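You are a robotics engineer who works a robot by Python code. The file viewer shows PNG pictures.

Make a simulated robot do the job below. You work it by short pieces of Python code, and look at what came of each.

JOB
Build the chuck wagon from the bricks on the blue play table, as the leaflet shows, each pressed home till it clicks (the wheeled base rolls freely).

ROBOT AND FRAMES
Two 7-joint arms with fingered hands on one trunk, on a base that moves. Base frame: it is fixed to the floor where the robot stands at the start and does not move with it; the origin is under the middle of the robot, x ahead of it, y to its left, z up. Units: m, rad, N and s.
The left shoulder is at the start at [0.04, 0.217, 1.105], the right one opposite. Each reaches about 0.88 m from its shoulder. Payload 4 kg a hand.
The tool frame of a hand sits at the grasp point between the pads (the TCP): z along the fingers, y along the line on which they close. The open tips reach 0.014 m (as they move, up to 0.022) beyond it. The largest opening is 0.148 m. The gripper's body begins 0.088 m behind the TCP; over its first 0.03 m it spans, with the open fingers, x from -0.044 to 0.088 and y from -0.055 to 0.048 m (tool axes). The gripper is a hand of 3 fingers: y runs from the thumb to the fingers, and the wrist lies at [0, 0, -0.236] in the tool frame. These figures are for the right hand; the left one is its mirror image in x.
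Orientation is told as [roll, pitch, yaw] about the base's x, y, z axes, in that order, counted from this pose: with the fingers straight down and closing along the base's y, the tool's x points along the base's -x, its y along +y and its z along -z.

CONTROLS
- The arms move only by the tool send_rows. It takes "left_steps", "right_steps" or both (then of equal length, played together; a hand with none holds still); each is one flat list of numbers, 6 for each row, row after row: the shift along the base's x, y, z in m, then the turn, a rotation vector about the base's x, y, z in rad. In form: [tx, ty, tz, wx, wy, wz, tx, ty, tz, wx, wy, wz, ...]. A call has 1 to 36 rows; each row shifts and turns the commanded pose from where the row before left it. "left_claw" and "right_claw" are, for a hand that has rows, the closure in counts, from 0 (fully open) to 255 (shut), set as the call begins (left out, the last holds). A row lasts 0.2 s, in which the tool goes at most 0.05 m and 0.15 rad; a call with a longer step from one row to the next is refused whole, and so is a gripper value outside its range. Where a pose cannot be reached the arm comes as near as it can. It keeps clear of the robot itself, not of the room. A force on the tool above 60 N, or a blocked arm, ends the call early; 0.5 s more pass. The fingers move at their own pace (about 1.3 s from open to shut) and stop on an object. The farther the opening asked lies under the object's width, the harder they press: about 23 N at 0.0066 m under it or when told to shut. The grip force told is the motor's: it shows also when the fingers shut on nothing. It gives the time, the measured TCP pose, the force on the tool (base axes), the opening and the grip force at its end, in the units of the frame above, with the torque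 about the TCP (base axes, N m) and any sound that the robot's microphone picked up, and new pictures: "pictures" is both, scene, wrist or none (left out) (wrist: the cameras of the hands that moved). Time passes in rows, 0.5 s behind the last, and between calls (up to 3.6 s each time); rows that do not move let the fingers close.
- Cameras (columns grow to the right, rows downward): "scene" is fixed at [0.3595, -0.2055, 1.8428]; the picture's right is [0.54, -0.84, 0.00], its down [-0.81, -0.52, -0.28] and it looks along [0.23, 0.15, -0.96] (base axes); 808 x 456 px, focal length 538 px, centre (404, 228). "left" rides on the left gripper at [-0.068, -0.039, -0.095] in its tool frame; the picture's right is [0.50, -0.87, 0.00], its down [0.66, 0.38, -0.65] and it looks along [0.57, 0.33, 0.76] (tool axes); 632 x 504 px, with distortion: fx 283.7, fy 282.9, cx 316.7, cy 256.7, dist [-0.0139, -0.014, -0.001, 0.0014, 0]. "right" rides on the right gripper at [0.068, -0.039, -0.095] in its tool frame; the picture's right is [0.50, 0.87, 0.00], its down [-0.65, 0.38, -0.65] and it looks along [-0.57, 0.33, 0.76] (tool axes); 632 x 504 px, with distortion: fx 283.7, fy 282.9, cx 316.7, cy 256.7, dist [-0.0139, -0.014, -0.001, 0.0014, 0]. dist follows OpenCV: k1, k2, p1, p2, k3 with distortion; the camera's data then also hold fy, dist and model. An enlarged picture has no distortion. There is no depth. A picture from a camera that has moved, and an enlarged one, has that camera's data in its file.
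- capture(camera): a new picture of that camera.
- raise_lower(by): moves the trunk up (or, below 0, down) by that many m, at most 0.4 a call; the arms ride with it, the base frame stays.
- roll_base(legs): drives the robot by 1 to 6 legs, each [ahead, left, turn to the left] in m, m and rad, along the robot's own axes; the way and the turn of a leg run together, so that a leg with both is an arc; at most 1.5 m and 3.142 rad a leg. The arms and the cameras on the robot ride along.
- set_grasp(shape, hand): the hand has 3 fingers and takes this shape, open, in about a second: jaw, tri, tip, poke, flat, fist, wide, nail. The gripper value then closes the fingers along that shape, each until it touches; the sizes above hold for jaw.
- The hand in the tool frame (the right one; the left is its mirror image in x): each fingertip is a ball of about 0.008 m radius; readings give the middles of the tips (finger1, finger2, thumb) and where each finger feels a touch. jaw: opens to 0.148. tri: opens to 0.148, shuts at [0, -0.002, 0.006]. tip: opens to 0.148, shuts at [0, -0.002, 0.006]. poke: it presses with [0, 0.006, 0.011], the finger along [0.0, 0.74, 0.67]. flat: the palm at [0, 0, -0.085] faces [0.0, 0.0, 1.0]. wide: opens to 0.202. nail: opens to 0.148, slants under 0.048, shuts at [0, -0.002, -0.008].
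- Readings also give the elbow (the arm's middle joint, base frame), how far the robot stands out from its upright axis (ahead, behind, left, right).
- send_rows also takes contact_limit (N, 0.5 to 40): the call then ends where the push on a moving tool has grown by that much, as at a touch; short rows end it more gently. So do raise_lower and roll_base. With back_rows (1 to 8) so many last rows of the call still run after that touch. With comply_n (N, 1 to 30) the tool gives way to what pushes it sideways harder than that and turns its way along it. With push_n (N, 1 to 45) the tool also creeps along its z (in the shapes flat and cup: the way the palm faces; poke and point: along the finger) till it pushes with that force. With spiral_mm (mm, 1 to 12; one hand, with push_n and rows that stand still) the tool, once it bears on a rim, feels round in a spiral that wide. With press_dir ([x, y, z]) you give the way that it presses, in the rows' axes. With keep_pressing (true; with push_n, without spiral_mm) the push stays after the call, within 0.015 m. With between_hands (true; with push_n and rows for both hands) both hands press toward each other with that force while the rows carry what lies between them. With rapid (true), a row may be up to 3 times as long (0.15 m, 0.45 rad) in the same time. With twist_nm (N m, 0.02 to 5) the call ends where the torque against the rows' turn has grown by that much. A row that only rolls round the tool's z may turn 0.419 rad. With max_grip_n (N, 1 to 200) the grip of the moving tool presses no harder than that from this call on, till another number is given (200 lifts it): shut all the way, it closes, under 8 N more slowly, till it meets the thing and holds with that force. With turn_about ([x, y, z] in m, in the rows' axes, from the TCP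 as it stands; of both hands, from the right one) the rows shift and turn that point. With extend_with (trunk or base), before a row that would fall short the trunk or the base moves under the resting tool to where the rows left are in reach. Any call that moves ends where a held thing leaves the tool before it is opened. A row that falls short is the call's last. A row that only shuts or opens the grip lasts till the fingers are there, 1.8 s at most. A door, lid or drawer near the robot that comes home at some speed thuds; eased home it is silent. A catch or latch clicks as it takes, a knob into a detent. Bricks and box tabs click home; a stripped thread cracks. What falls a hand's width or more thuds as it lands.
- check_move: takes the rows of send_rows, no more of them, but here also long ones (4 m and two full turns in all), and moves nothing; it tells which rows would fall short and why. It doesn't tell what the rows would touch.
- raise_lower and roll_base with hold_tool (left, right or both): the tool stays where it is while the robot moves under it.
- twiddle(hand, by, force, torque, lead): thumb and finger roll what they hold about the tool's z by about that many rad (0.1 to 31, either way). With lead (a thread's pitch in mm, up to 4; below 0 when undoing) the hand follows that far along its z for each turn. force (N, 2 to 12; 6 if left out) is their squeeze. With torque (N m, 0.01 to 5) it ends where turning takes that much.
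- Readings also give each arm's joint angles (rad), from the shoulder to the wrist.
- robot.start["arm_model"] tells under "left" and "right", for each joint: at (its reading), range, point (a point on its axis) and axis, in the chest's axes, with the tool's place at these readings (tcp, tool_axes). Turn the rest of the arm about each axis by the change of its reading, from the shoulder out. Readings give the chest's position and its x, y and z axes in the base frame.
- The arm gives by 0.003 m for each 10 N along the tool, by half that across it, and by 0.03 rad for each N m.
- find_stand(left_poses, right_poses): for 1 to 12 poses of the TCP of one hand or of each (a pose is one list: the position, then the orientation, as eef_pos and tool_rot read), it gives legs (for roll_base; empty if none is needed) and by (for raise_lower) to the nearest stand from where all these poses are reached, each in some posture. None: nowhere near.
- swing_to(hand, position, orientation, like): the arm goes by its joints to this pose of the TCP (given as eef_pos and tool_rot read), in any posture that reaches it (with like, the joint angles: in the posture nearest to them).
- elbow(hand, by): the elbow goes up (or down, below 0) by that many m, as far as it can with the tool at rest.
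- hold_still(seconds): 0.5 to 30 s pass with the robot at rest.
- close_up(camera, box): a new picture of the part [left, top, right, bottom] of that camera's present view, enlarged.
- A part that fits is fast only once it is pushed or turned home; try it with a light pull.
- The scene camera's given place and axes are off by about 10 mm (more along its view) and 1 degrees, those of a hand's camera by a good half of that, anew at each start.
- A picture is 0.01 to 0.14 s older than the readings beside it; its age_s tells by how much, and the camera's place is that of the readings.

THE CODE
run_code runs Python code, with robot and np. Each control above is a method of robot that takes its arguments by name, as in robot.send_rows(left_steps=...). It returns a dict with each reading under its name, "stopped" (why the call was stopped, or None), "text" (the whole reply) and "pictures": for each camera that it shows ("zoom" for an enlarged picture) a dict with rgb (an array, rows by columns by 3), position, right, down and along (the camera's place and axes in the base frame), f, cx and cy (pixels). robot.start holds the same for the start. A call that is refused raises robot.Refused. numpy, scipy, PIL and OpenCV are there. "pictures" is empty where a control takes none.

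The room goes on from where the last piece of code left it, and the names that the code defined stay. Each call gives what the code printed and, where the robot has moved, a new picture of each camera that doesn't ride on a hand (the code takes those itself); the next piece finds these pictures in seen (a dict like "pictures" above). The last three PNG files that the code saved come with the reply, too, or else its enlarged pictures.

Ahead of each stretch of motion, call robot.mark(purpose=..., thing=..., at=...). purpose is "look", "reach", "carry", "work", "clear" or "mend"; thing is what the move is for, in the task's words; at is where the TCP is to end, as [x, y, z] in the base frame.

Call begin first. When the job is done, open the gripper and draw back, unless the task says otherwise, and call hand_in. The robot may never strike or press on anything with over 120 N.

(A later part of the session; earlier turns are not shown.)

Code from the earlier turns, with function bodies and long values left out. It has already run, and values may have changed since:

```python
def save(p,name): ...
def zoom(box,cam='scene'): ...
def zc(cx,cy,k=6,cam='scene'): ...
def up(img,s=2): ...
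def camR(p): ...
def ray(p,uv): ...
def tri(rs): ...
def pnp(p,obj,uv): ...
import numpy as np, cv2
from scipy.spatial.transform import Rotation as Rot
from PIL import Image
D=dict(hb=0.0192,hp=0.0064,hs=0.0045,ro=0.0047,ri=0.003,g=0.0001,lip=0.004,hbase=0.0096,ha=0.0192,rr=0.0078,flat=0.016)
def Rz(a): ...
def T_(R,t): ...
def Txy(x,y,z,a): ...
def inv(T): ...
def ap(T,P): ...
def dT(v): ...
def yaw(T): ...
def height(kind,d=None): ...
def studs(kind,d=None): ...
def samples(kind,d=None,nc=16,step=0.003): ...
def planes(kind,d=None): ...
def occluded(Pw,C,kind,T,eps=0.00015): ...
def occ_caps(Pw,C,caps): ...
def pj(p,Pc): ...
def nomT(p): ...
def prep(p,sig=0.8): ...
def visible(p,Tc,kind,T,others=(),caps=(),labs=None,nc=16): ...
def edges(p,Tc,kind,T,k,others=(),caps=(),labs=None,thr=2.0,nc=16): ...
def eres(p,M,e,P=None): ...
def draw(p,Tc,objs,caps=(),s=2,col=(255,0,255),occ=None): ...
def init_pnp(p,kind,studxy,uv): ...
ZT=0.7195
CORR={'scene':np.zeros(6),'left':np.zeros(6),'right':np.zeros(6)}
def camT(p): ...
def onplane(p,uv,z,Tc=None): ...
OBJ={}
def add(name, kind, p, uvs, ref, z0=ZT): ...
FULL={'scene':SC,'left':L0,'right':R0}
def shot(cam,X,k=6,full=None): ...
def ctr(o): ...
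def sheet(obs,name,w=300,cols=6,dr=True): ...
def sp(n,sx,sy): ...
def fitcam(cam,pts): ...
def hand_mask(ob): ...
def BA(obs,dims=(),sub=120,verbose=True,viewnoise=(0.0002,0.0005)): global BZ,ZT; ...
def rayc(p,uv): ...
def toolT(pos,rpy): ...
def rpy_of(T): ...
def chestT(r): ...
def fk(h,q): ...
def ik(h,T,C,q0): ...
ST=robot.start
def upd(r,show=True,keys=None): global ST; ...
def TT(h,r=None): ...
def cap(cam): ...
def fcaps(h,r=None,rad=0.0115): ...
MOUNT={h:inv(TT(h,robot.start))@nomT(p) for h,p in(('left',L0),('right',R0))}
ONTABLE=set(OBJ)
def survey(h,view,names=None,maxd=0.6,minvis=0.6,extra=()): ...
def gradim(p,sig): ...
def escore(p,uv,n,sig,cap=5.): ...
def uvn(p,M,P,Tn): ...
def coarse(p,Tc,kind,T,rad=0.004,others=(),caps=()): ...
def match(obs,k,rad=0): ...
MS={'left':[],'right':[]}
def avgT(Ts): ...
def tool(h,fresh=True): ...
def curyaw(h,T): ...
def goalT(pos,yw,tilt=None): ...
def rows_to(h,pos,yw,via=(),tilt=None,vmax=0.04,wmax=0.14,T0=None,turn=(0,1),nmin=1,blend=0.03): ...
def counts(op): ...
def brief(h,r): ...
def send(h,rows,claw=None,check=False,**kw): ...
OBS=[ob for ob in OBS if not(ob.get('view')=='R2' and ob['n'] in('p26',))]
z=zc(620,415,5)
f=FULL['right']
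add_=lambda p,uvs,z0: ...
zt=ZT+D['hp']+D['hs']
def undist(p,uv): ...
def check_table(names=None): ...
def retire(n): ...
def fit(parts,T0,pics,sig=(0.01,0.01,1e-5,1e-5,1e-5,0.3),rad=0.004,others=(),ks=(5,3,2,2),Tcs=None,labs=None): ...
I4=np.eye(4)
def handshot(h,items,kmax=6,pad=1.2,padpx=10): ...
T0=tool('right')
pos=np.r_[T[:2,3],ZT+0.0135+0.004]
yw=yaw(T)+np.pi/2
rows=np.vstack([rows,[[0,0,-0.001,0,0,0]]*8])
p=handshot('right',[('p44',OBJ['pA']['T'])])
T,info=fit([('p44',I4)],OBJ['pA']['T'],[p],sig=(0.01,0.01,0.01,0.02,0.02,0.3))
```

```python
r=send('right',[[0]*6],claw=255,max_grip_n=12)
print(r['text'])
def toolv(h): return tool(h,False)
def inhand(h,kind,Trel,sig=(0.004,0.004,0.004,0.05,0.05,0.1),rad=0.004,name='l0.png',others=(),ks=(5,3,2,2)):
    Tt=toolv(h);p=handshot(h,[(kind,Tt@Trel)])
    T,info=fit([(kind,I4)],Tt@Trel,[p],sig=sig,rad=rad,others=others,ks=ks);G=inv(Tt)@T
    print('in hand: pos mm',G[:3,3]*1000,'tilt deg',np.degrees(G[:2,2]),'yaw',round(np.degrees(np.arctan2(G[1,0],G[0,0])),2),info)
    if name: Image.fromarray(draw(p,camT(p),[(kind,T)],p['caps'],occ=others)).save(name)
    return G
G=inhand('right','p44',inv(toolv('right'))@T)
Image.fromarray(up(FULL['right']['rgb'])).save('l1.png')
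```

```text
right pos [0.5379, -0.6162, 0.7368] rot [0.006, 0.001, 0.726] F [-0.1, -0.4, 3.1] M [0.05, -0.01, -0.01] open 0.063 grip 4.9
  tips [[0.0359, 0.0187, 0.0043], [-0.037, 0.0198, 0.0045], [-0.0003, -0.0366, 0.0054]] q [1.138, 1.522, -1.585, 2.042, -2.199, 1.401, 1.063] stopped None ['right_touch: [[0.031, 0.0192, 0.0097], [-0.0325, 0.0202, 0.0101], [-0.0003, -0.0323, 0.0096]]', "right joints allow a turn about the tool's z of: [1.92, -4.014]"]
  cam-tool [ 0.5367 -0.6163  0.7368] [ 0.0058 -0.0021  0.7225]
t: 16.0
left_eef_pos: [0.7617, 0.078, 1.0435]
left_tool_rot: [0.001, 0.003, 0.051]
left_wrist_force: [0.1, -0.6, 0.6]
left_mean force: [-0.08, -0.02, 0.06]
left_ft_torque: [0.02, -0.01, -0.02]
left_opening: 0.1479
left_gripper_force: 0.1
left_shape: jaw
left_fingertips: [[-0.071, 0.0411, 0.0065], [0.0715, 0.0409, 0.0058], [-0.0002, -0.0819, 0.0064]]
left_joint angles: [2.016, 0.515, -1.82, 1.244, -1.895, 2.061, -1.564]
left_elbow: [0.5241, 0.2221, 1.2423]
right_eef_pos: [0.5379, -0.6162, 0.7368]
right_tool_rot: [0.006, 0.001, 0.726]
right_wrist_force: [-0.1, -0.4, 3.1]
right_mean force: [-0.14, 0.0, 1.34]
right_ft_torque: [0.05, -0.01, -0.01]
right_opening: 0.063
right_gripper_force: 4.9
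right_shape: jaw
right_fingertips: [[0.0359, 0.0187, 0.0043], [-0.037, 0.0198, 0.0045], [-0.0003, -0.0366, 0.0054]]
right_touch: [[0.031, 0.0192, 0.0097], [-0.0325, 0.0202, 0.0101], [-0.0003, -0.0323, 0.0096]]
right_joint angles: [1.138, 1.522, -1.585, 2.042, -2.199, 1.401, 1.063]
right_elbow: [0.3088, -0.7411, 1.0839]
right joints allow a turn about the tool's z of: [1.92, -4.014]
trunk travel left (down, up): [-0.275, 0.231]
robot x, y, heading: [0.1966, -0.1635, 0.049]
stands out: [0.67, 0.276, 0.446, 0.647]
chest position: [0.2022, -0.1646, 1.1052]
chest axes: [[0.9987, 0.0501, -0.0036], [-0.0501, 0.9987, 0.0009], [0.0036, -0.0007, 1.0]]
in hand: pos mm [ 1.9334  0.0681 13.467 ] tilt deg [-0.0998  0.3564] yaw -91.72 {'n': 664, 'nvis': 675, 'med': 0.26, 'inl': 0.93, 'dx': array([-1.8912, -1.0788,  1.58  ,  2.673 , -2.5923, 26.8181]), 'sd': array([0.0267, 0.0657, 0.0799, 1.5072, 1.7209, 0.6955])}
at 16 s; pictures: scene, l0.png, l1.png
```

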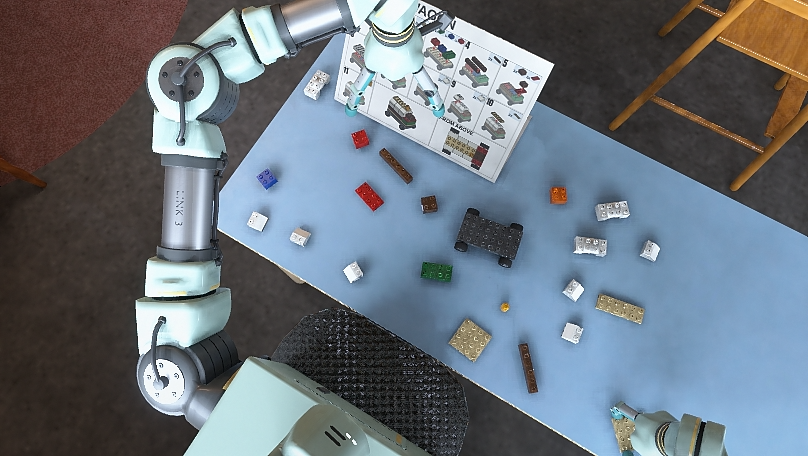

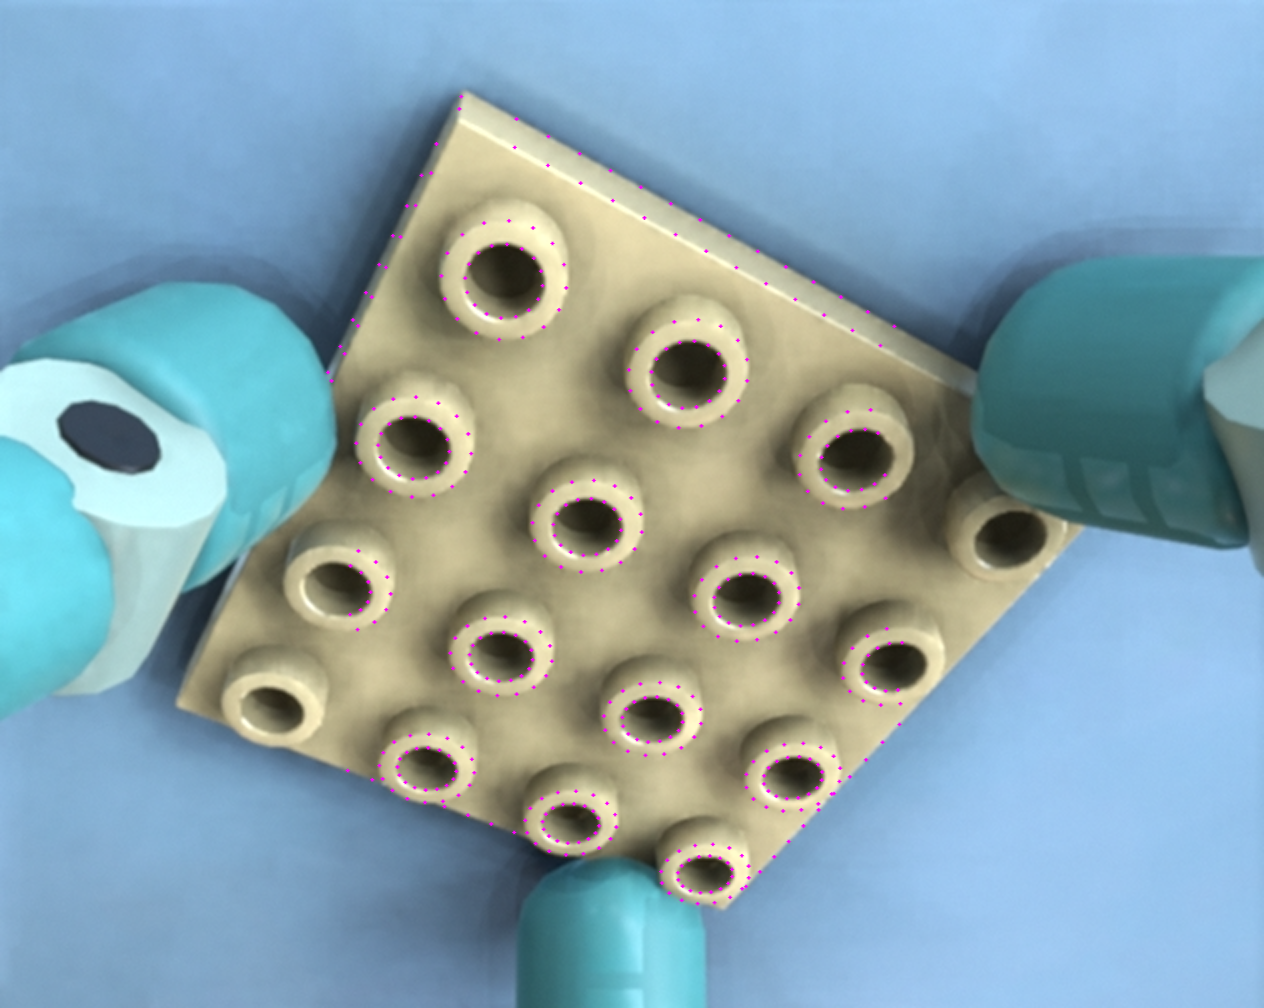

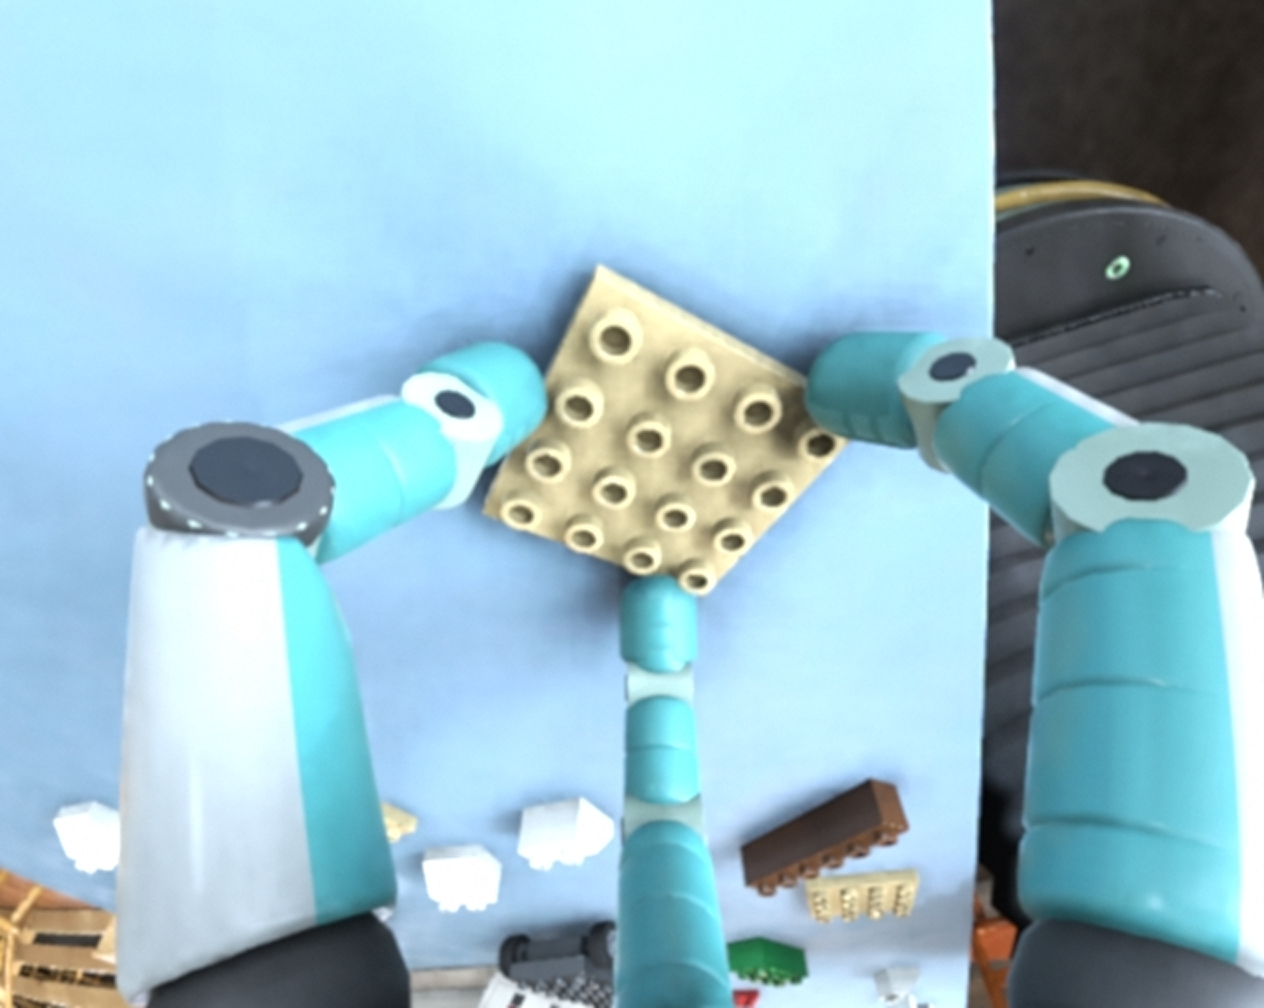

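```python
robot.mark(purpose='mend',thing='first tan 4x4 plate: grip it lower',at=[0.5379,-0.6162,0.733])
r=send('right',[[0]*6]*6,claw=counts(0.086),push_n=6)
print(r.get('right_mean force'))
G=inhand('right','p44',G)
```

```text
right pos [0.5372, -0.6146, 0.7351] rot [0.011, -0.001, 0.727] F [-0.2, -0.8, 7.4] M [0.15, 0.09, 0.05] open 0.0861 grip 0.1
  tips [[0.045, 0.025, 0.0062], [-0.0434, 0.0254, 0.006], [0.0002, -0.0511, 0.0067]] q [1.134, 1.518, -1.583, 2.035, -2.192, 1.396, 1.058] stopped None ['right_touch: [[0.0456, 0.0252, 0.0158], [-0.0464, 0.0237, 0.0149], -]', "right joints allow a turn about the tool's z of: [1.92, -4.014]"]
  cam-tool [ 0.5374 -0.6144  0.7339] [ 0.0102 -0.0027  0.7233]
[0.03, -0.51, 4.34]
in hand: pos mm [ 2.7051  0.2593 12.4153] tilt deg [-0.1695  0.5663] yaw -91.63 {'n': 824, 'nvis': 855, 'med': 0.28, 'inl': 0.93, 'dx': array([-0.7001, -0.3774,  1.0515, -3.5526, -1.5099, -1.6005]), 'sd': array([0.0204, 0.0481, 0.0574, 1.2665, 1.2349, 0.652 ])}
at 18 s; pictures: scene, l0.png
```

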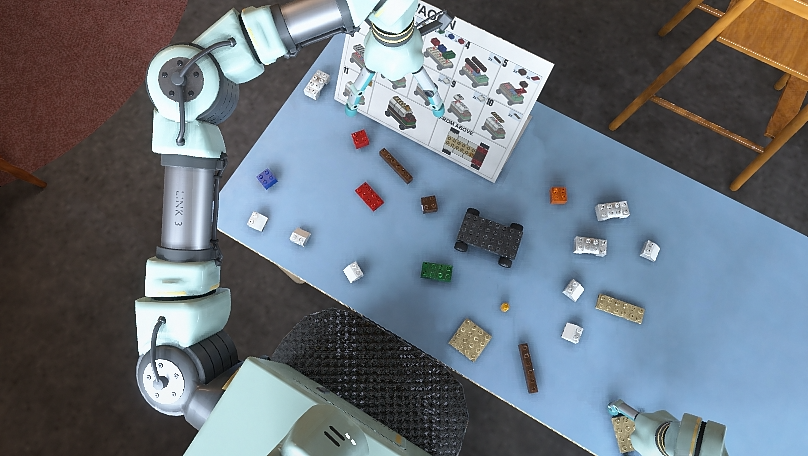

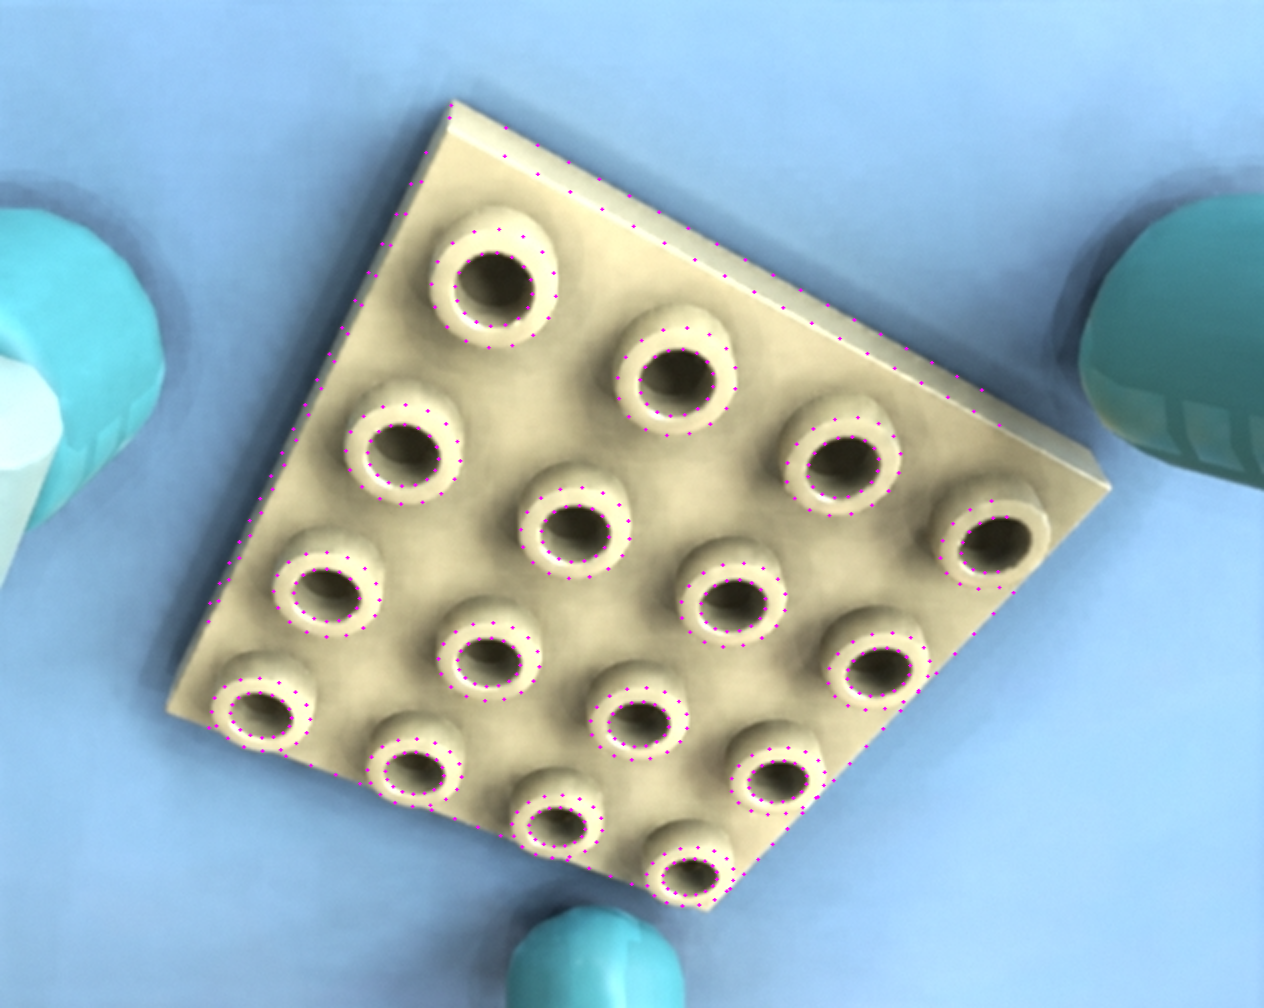

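```python
Tt=toolv('right');Tp=Tt@G;n=Tp[:3,2]
lev=np.cross(-Tt[:3,2],n);print(lev)
r=send('right',[np.r_[0,0,0,lev]]+[[0]*6]*5,claw=255,push_n=6,max_grip_n=12)
G=inhand('right','p44',G)
```

```text
[-0.0094 -0.0043  0.    ]
right pos [0.5374, -0.615, 0.7349] rot [-0.002, 0.0, 0.724] F [-0.6, 0.1, 5.6] M [0.09, 0.07, 0.02] open 0.0571 grip 5.2
  tips [[0.0374, 0.021, 0.0062], [-0.0378, 0.0217, 0.0064], [0.0, -0.0301, 0.0058]] q [1.133, 1.518, -1.583, 2.049, -2.213, 1.398, 1.077] stopped None ['right_touch: [[0.035, 0.0215, 0.0137], [-0.0373, 0.0233, 0.0133], [-0.0003, -0.0239, 0.0089]]', "right joints allow a turn about the tool's z of: [1.92, -4.014]"]
  cam-tool [ 0.5386 -0.6133  0.7346] [-0.004  -0.0017  0.7232]
in hand: pos mm [ 3.4122  4.9771 10.1658] tilt deg [-0.1267 -0.2258] yaw -92.05 {'n': 528, 'nvis': 647, 'med': 0.87, 'inl': 0.56, 'dx': array([-3.6611,  3.0731,  2.2294, 10.8287,  8.6333,  7.4184]), 'sd': array([0.078 , 0.2328, 0.269 , 5.0909, 5.444 , 2.3127])}
at 20 s; pictures: scene, l0.png
```

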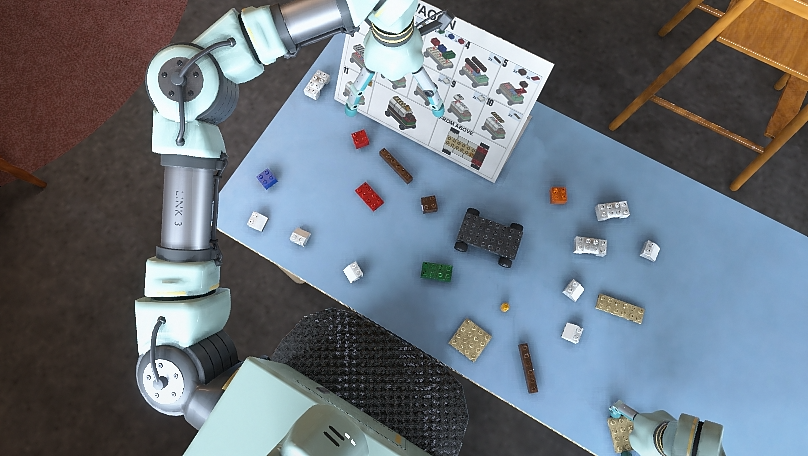

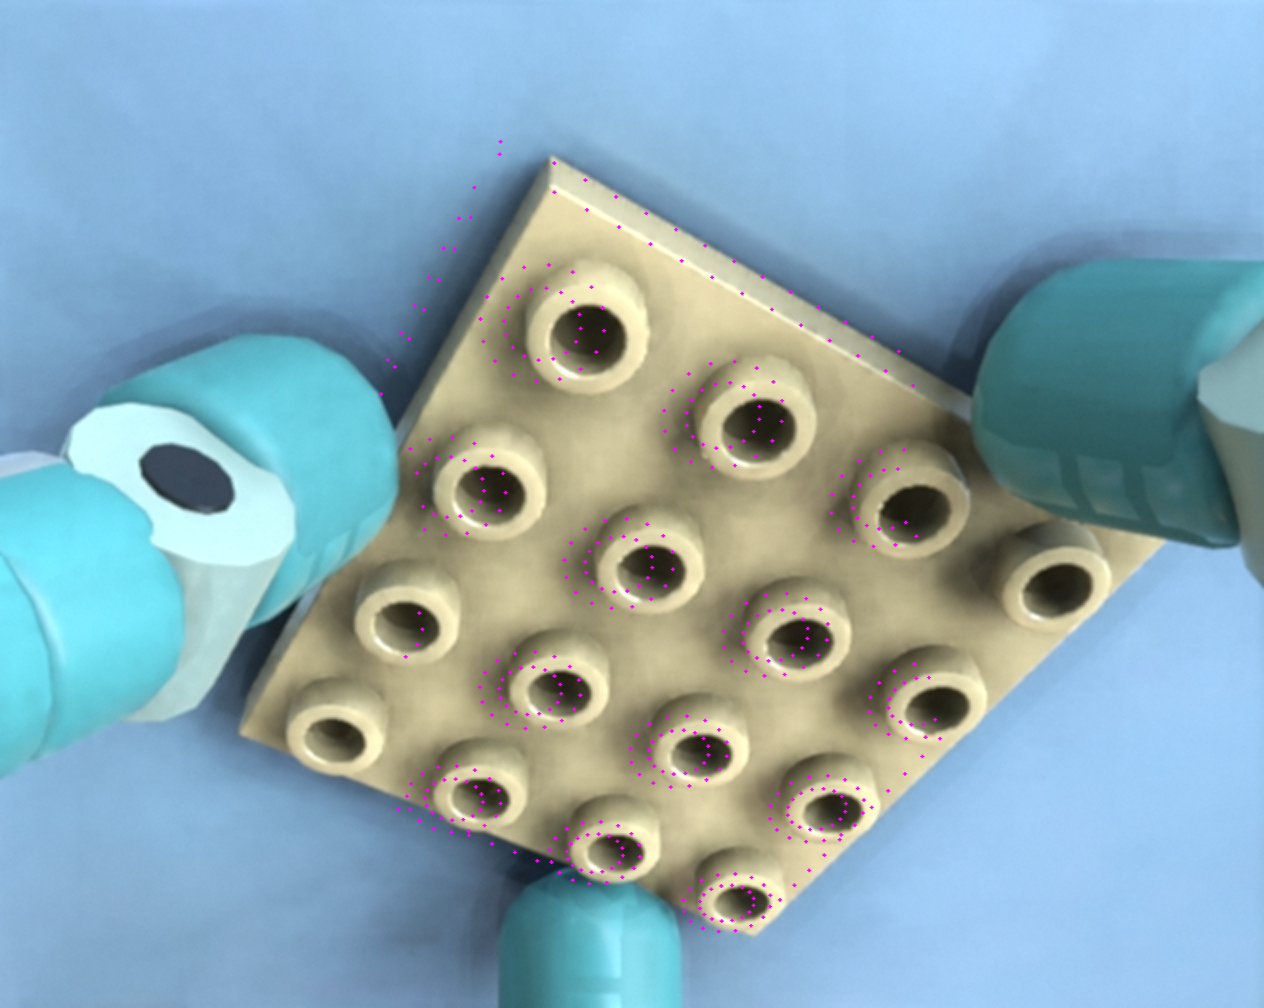

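```python
def search(parts,T0,pics,rad=0.008,ang=0.1,others=(),step=0.0008,Tcs=None,astep=None):
    Tcs=Tcs or [camT(p) for p in pics];dat=[];al=[(kd,T0@Tr) for kd,Tr in parts];ext=0.01
    for p,Tc in zip(pics,Tcs):
        PP=[];TT_=[]
        for i,(kd,Tw) in enumerate(al):
            idx,P,Tn,L=visible(p,Tc,kd,Tw,list(others)+al[:i]+al[i+1:],p.get('caps',()))
            PP.append(ap(Tw,P[idx]));TT_.append(Tn[idx]@Tw[:3,:3].T)
        PP=np.vstack(PP);TT_=np.vstack(TT_)
        if len(PP)<10: continue
        s=np.random.default_rng(1).permutation(len(PP))[:220];dat.append((p,inv(Tc),PP[s],TT_[s]))
        ext=max(ext,np.linalg.norm(PP[:,:2]-T0[:2,3],axis=1).max())
    c=T0[:3,3];best=(-9,0,np.zeros(3))
    def run(A,S):
        best=(-9,0,np.zeros(3))
        for a in A:
            sc=0
            for p,Ci,P,Tn in dat:
                Pa=(P-c)@Rz(a).T+c;_,n=uvn(p,Ci,Pa,Tn@Rz(a).T)
                ppm=p['f']/ap(Ci,c)[2];sg=1.5 if ppm*step<3 else (2.5 if ppm*step<6 else 3.5)
                sc=sc+escore(p,pj(p,ap(Ci,Pa[None]+S[:,None])),n,sg,6./sg)
            j=sc.argmax()
            if sc[j]>best[0]: best=(sc[j],a,S[j])
        return best
    def grid(r,st): 
        g=np.arange(-np.ceil(r/st),np.ceil(r/st)+1)*st;X,Y=np.meshgrid(g,g);return np.stack([X.ravel(),Y.ravel(),0*X.ravel()],1)
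    da=astep or 1.3*step/ext
    b=run(np.arange(-np.ceil(ang/da),np.ceil(ang/da)+1)*da,grid(rad,step))
    b=run(b[1]+np.array([-.5,-.25,0,.25,.5])*da,b[2]+grid(step*0.75,step/4))
    return T_(Rz(b[1])@T0[:3,:3],c+b[2]),b[0]
def inhand(h,kind,Trel,sig=(0.004,0.004,0.004,0.05,0.05,0.1),rad=0.004,ang=0.06,name='l0.png',others=(),ks=(6,4,3,2,2)):
    Tt=toolv(h);p=handshot(h,[(kind,Tt@Trel)],pad=1.25,padpx=14)
    T0=Tt@Trel
    if rad: T0,sc=search([(kind,I4)],T0,[p],rad,ang,others)
    T,info=fit([(kind,I4)],T0,[p],sig=sig,rad=0,others=others,ks=ks);G=inv(Tt)@T
    print('in hand: pos mm',G[:3,3]*1000,'tilt deg',np.degrees(G[:2,2]),'yaw',round(np.degrees(np.arctan2(G[1,0],G[0,0])),2),{k:info[k] for k in('n','med','inl','sd')})
    if name: Image.fromarray(draw(p,camT(p),[(kind,T)],p['caps'],occ=others)).save(name)
    return G
G[2,3]=0.0122
G=inhand('right','p44',G,rad=0.007)
robot.mark(purpose='carry',thing='first tan 4x4 plate',at=[0.725,-0.21,0.77])
r=send('right',[[0,0,0.003,0,0,0],[0,0,0.005,0,0,0],[0,0,0.006,0,0,0]])
G=inhand('right','p44',G,name='l1.png')
```

```text
in hand: pos mm [ 2.589   8.7307 12.6104] tilt deg [-0.1062 -0.1671] yaw -90.88 {'n': 639, 'med': 0.26, 'inl': 0.92, 'sd': array([0.0275, 0.0818, 0.0934, 1.6447, 1.9062, 0.7676])}
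right pos [0.5372, -0.6148, 0.7423] rot [-0.006, 0.001, 0.723] F [0.1, 0.0, 0.9] M [0.02, 0.01, 0.02] open 0.0484 grip 10.9
  tips [[0.0335, 0.015, 0.0046], [-0.0344, 0.0161, 0.0049], [-0.0006, -0.0192, 0.0035]] q [1.141, 1.531, -1.569, 2.066, -2.218, 1.426, 1.07] stopped stopped in row 3 (right hand): the held thing left the tool; the commanded pose is now the measured one ['right_touch: [[0.0311, 0.018, 0.0141], [-0.0317, 0.0193, 0.0139], [0.0038, -0.0201, 0.0123]]', "right joints allow a turn about the tool's z of: [1.92, -4.014]", 'stopped in row 3 (right hand): the held thing left the tool; the commanded pose is now the measured one']
  cam-tool [ 0.5368 -0.6153  0.7429] [-0.0097  0.0014  0.7217]
in hand: pos mm [-1.7876  7.9421 12.6066] tilt deg [-1.3207 -0.7374] yaw -90.2 {'n': 244, 'med': 0.73, 'inl': 0.59, 'sd': array([ 0.2409,  0.4607,  0.5539,  9.2827, 15.2368,  5.2294])}
at 21 s; pictures: scene, l0.png, l1.png
```

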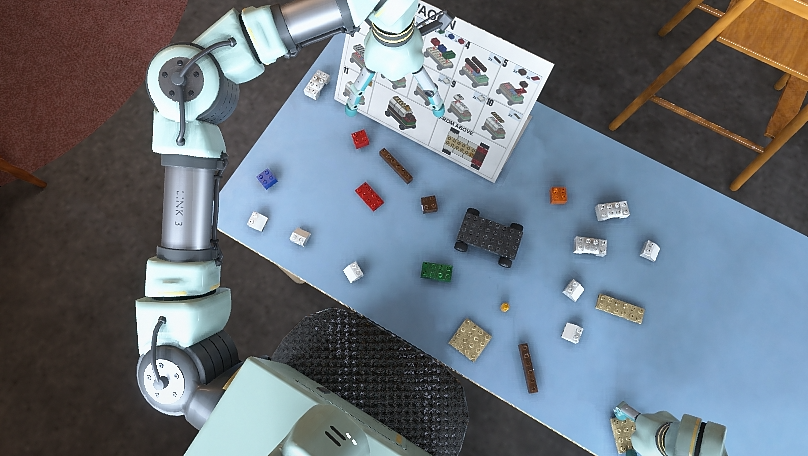

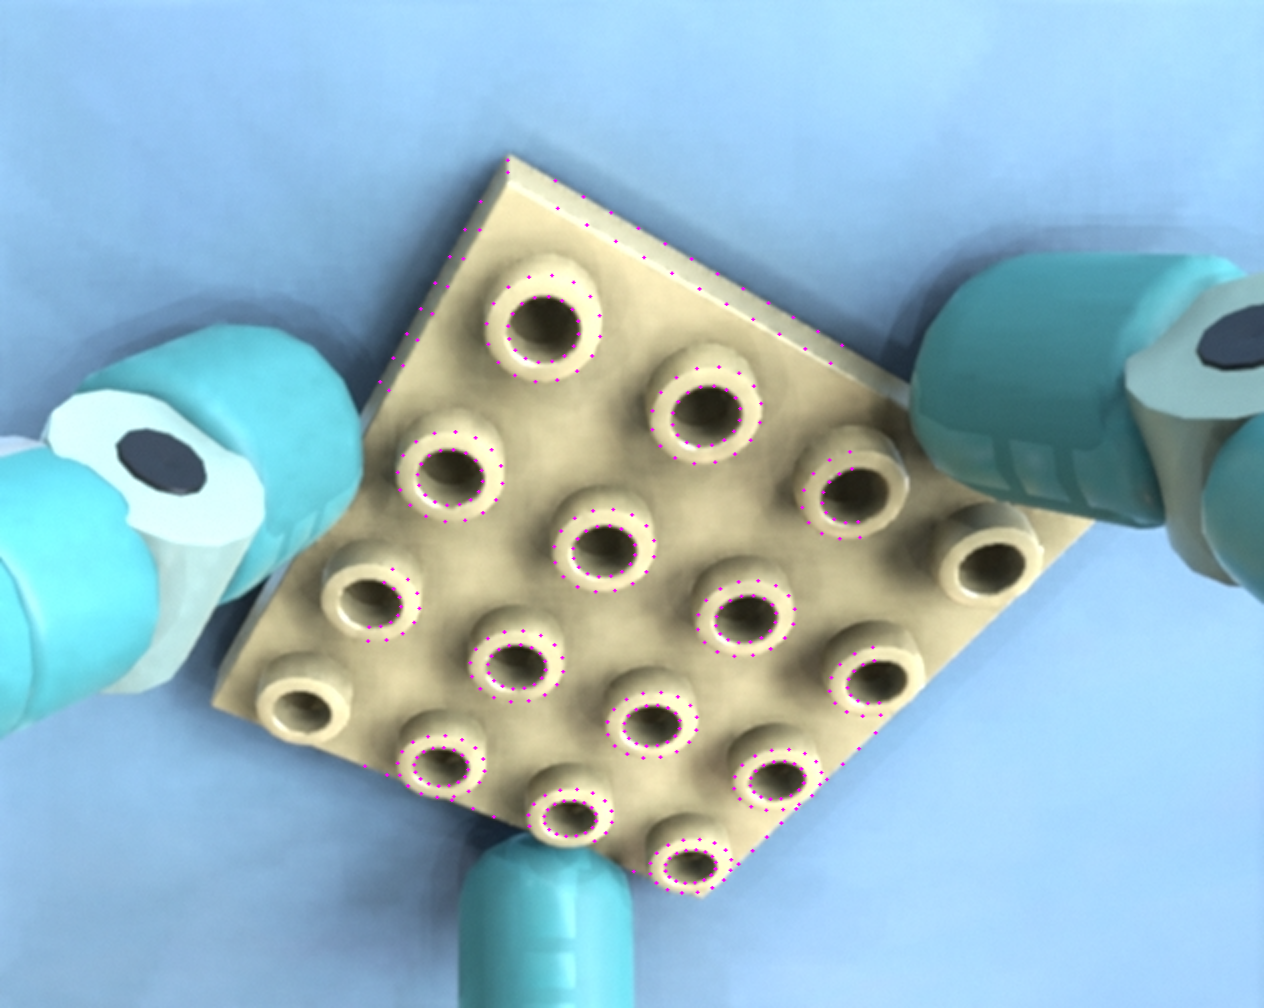

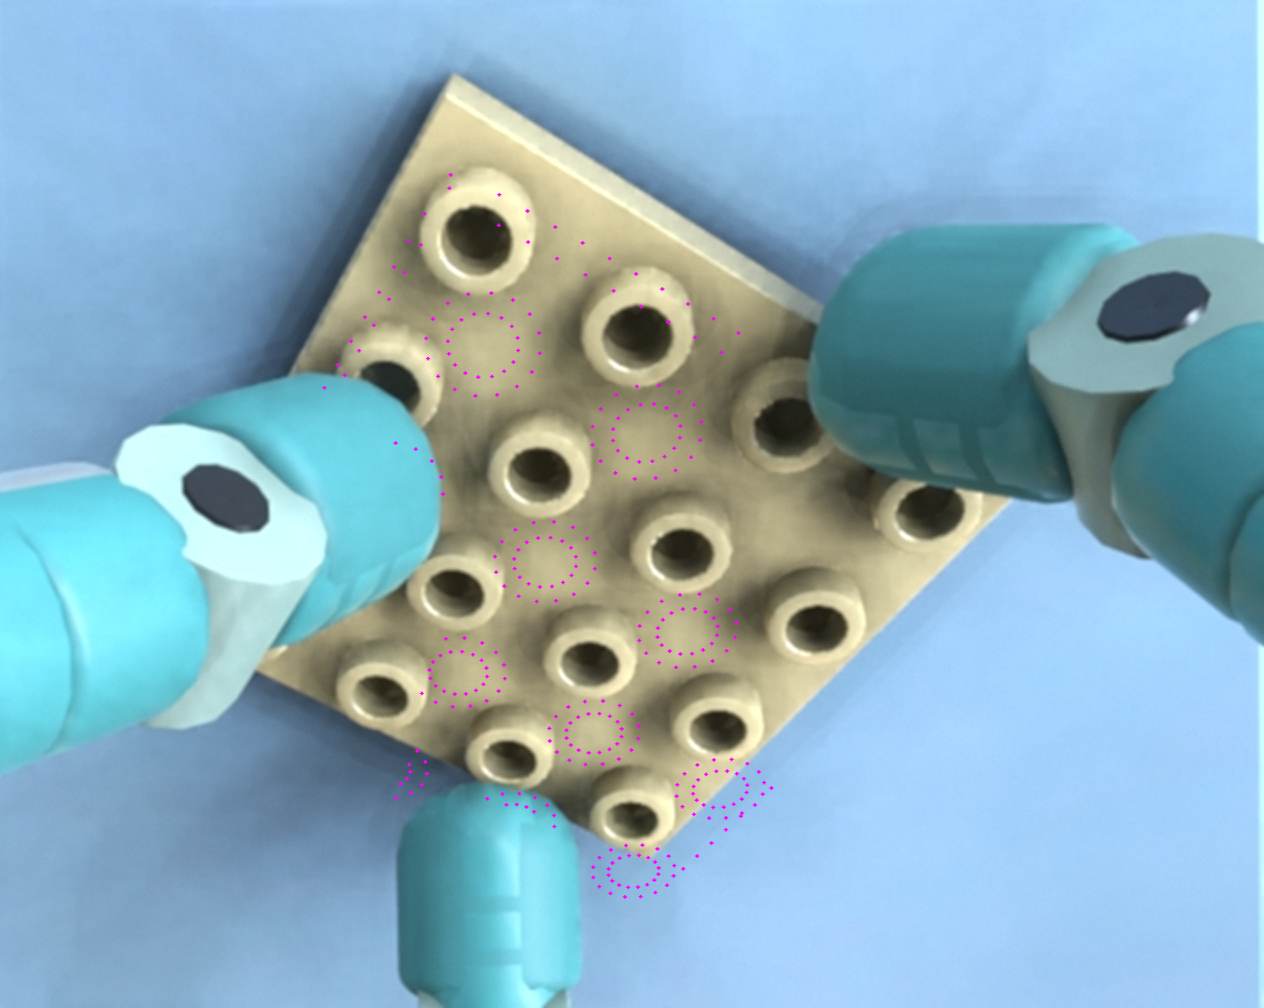

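```python
G[:3,3]=[0.003,0.008,0.019]
G=inhand('right','p44',G,rad=0.007)
print((toolv('right')@G)[:3,3])
z=zc(275,205,5,'right');Image.fromarray(up(z['rgb'])).save('l1.png')
z=zc(400,195,5,'right');Image.fromarray(up(z['rgb'])).save('l2.png')
print(ST['text'])
```

```text
in hand: pos mm [ 2.5423  5.5476 17.7545] tilt deg [-0.0801 -5.415 ] yaw -90.49 {'n': 486, 'med': 0.26, 'inl': 0.9, 'sd': array([0.0405, 0.0882, 0.1118, 2.0727, 3.3848, 0.842 ])}
[ 0.5313 -0.6129  0.7251]
t: 21.4
left_eef_pos: [0.7613, 0.0782, 1.0433]
left_tool_rot: [0.001, 0.003, 0.051]
left_wrist_force: [-0.2, 0.5, 0.2]
left_ft_torque: [0.0, 0.02, 0.02]
left_opening: 0.1479
left_gripper_force: 0.1
left_shape: jaw
left_fingertips: [[-0.071, 0.0411, 0.0065], [0.0715, 0.0409, 0.0058], [-0.0002, -0.0819, 0.0064]]
left_joint angles: [2.018, 0.515, -1.82, 1.244, -1.895, 2.061, -1.564]
left_elbow: [0.5196, 0.2243, 1.2436]
right_eef_pos: [0.5372, -0.6148, 0.7423]
right_tool_rot: [-0.006, 0.001, 0.723]
right_wrist_force: [0.1, 0.0, 0.9]
right_ft_torque: [0.02, 0.01, 0.02]
right_opening: 0.0484
right_gripper_force: 10.9
right_shape: jaw
right_fingertips: [[0.0335, 0.015, 0.0046], [-0.0344, 0.0161, 0.0049], [-0.0006, -0.0192, 0.0035]]
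right_touch: [[0.0311, 0.018, 0.0141], [-0.0317, 0.0193, 0.0139], [0.0038, -0.0201, 0.0123]]
right_joint angles: [1.141, 1.531, -1.569, 2.066, -2.218, 1.426, 1.07]
right_elbow: [0.3093, -0.7404, 1.0856]
right joints allow a turn about the tool's z of: [1.92, -4.014]
trunk travel left (down, up): [-0.275, 0.231]
robot x, y, heading: [0.1966, -0.1635, 0.049]
stands out: [0.67, 0.276, 0.446, 0.648]
chest position: [0.2017, -0.1663, 1.1052]
chest axes: [[0.9987, 0.0501, -0.0038], [-0.0501, 0.9987, 0.0012], [0.0039, -0.001, 1.0]]
stopped in row 3 (right hand): the held thing left the tool; the commanded pose is now the measured one
at 21 s; pictures: l0.png, l1.png, l2.png
```

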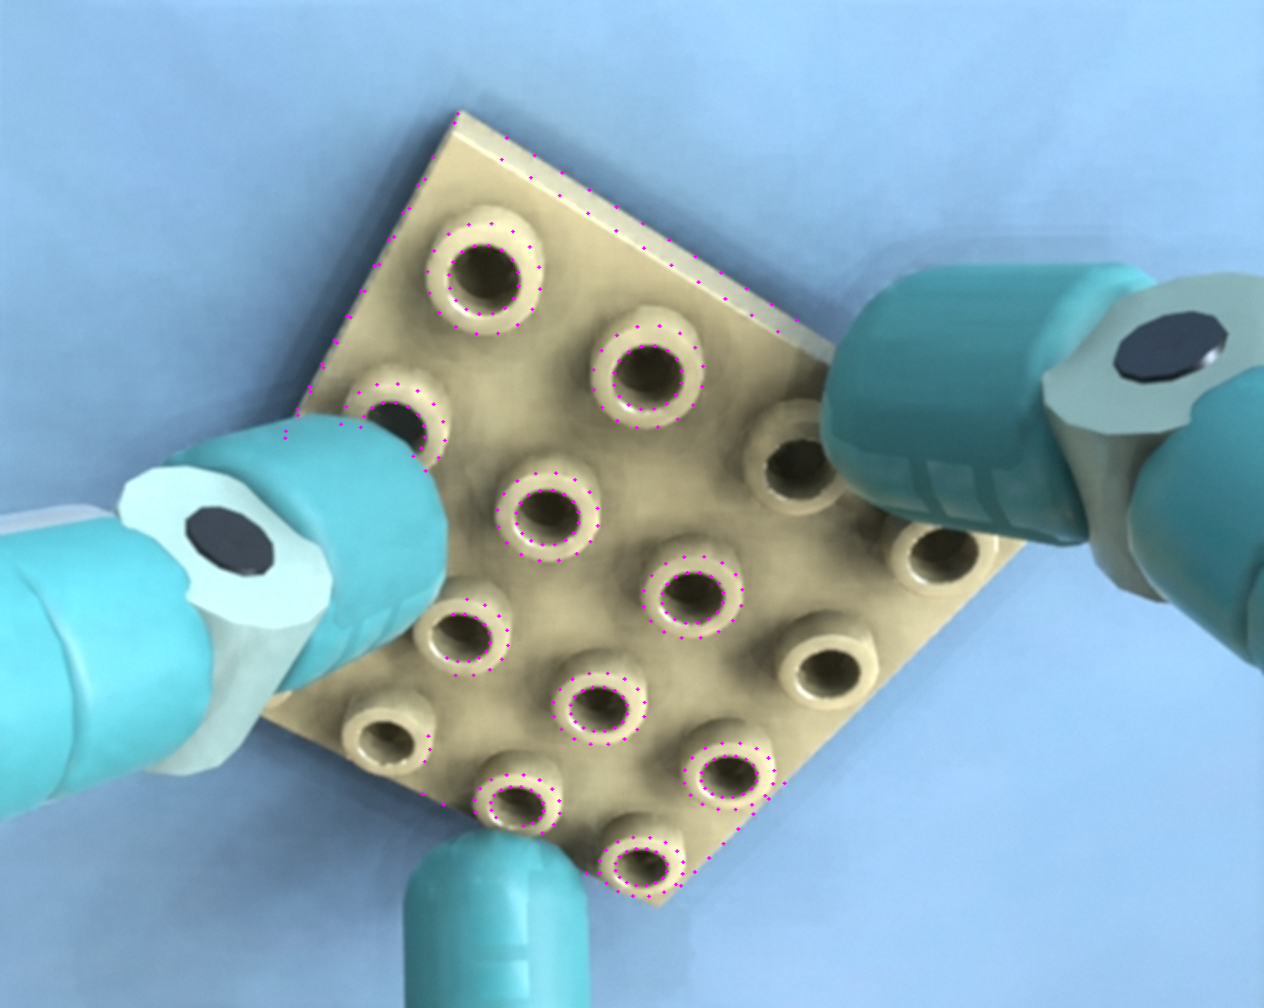

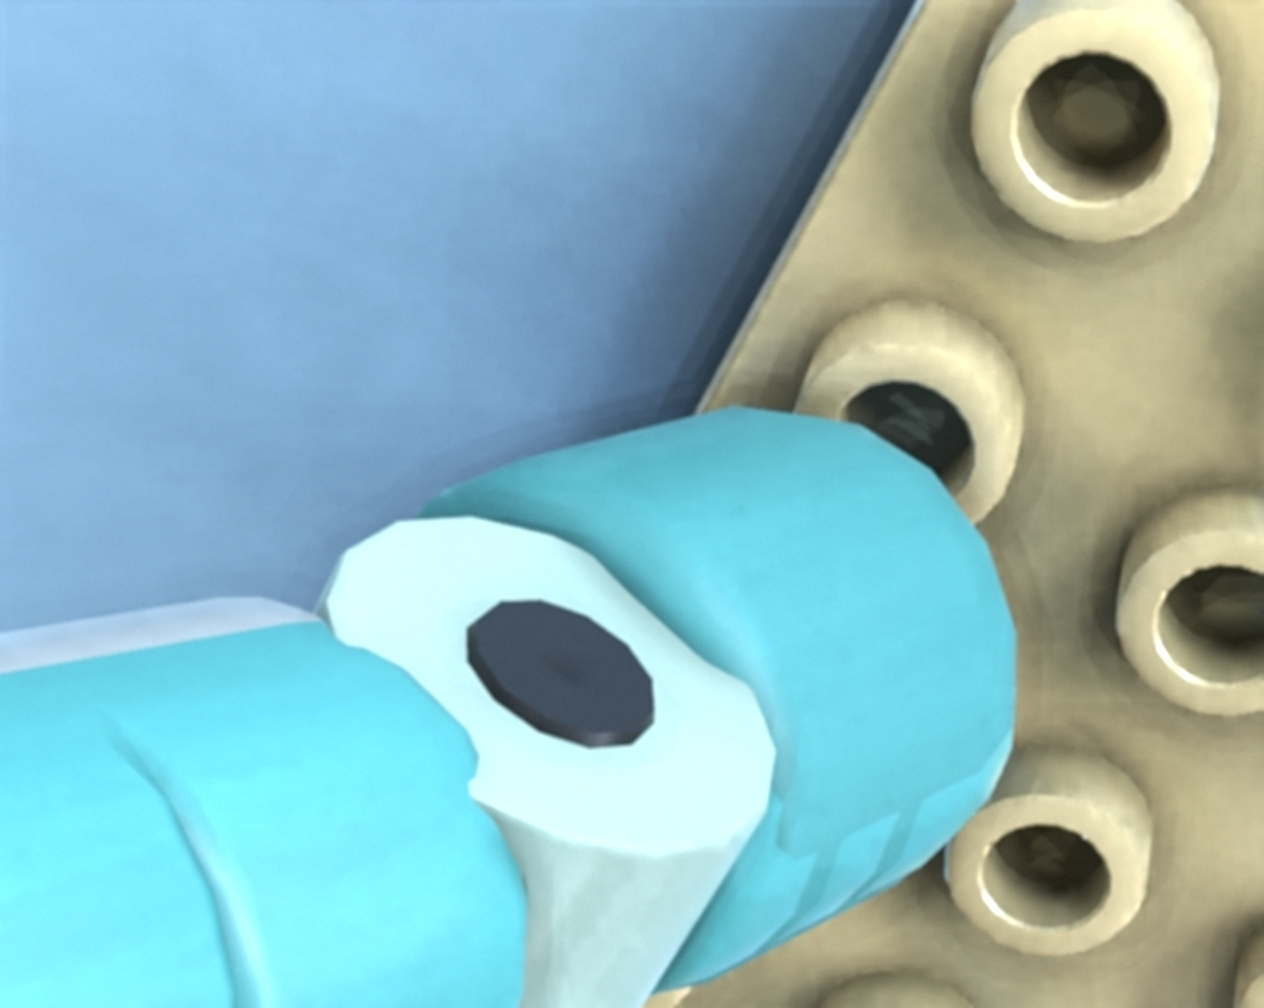

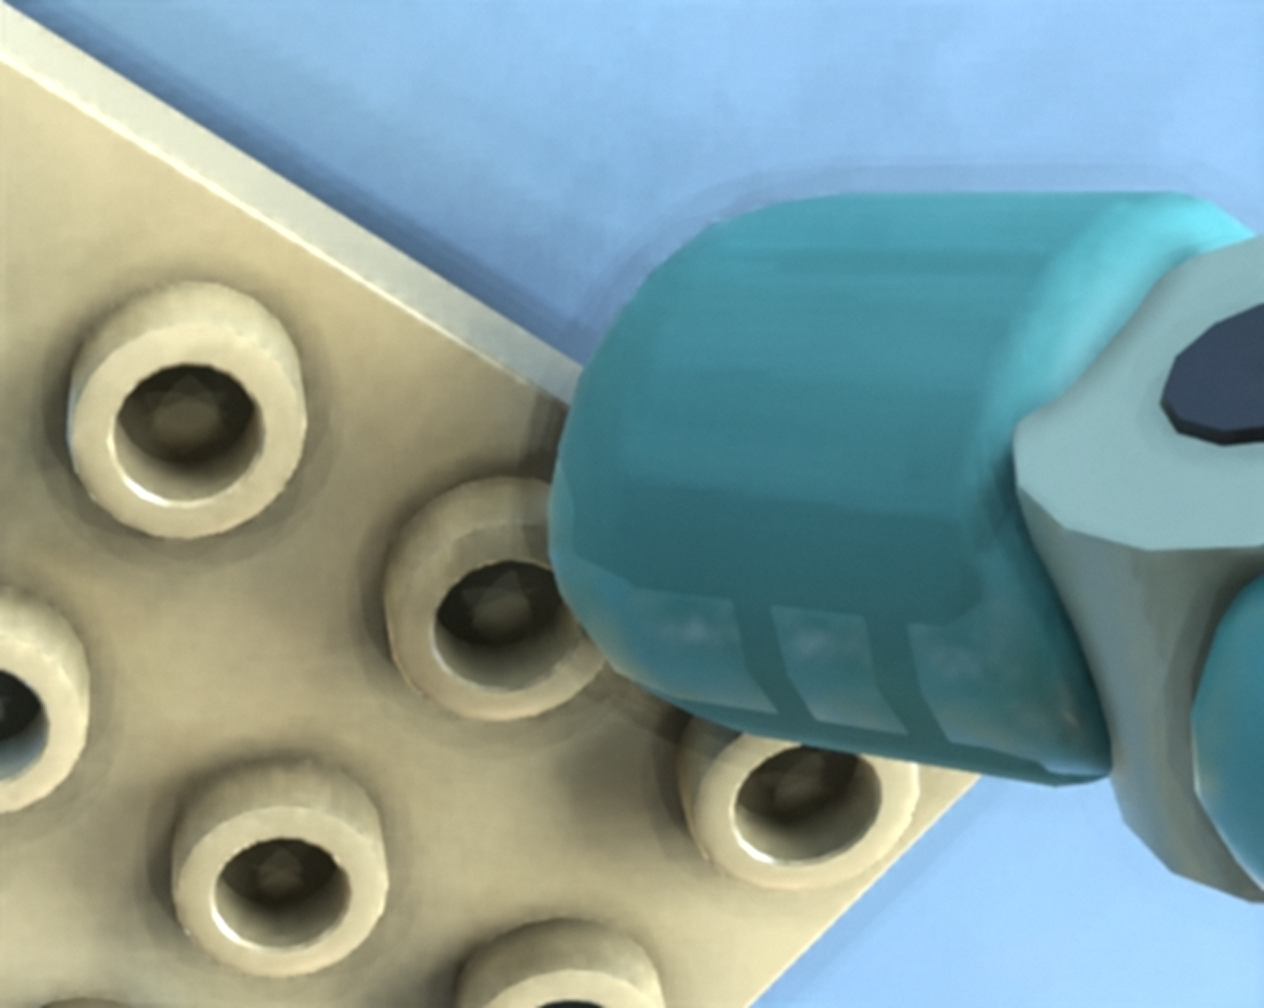

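```python
c=robot.capture(camera='right');print(c.keys(),c['text'])
for h in MS:
    for M in MS[h]: print(h,M[:3,3]*1000,Rot.from_matrix(M[:3,:3]@MOUNT[h][:3,:3].T).as_rotvec()*1000)
print(MOUNT['right'][:3,:3]@CORR['right'][:3])
```

```text
dict_keys(['stopped', 'text', 'taken', 'pictures']) taken
left [-67.9369 -36.8321 -92.7   ] [ 0.1119  0.5357 -1.3473]
left [-66.7137 -36.9481 -94.4299] [-0.1119 -0.5357  1.3473]
right [ 67.846  -39.4677 -92.6645] [-0.2907 -1.521   0.2757]
right [ 67.9713 -39.8574 -94.4321] [ 0.2907  1.521  -0.2757]
right [ 68.1557 -36.8246 -93.5799] [3.346  0.8719 1.4754]
right [ 67.7659 -39.4504 -95.5421] [ 4.2305 -1.3137  0.1803]
right [ 68.0492 -39.1981 -96.0081] [0.669  1.505  2.2118]
right [ 69.2785 -39.1101 -94.0671] [0.0243 0.4483 3.5313]
right [ 69.4122 -38.0543 -94.2607] [ 0.2087 -3.0968  3.4808]
right [ 67.9938 -38.6569 -93.1989] [ 0.7804 -1.7881  3.6902]
right [ 66.1614 -38.3317 -94.1235] [ 2.0059 -1.7132  0.7921]
right [ 68.6359 -38.6496 -95.3012] [3.6979 0.4078 1.2556]
[-0.0026 -0.0038 -0.0007]
at 21 s; pictures: none, as the robot has not moved
```

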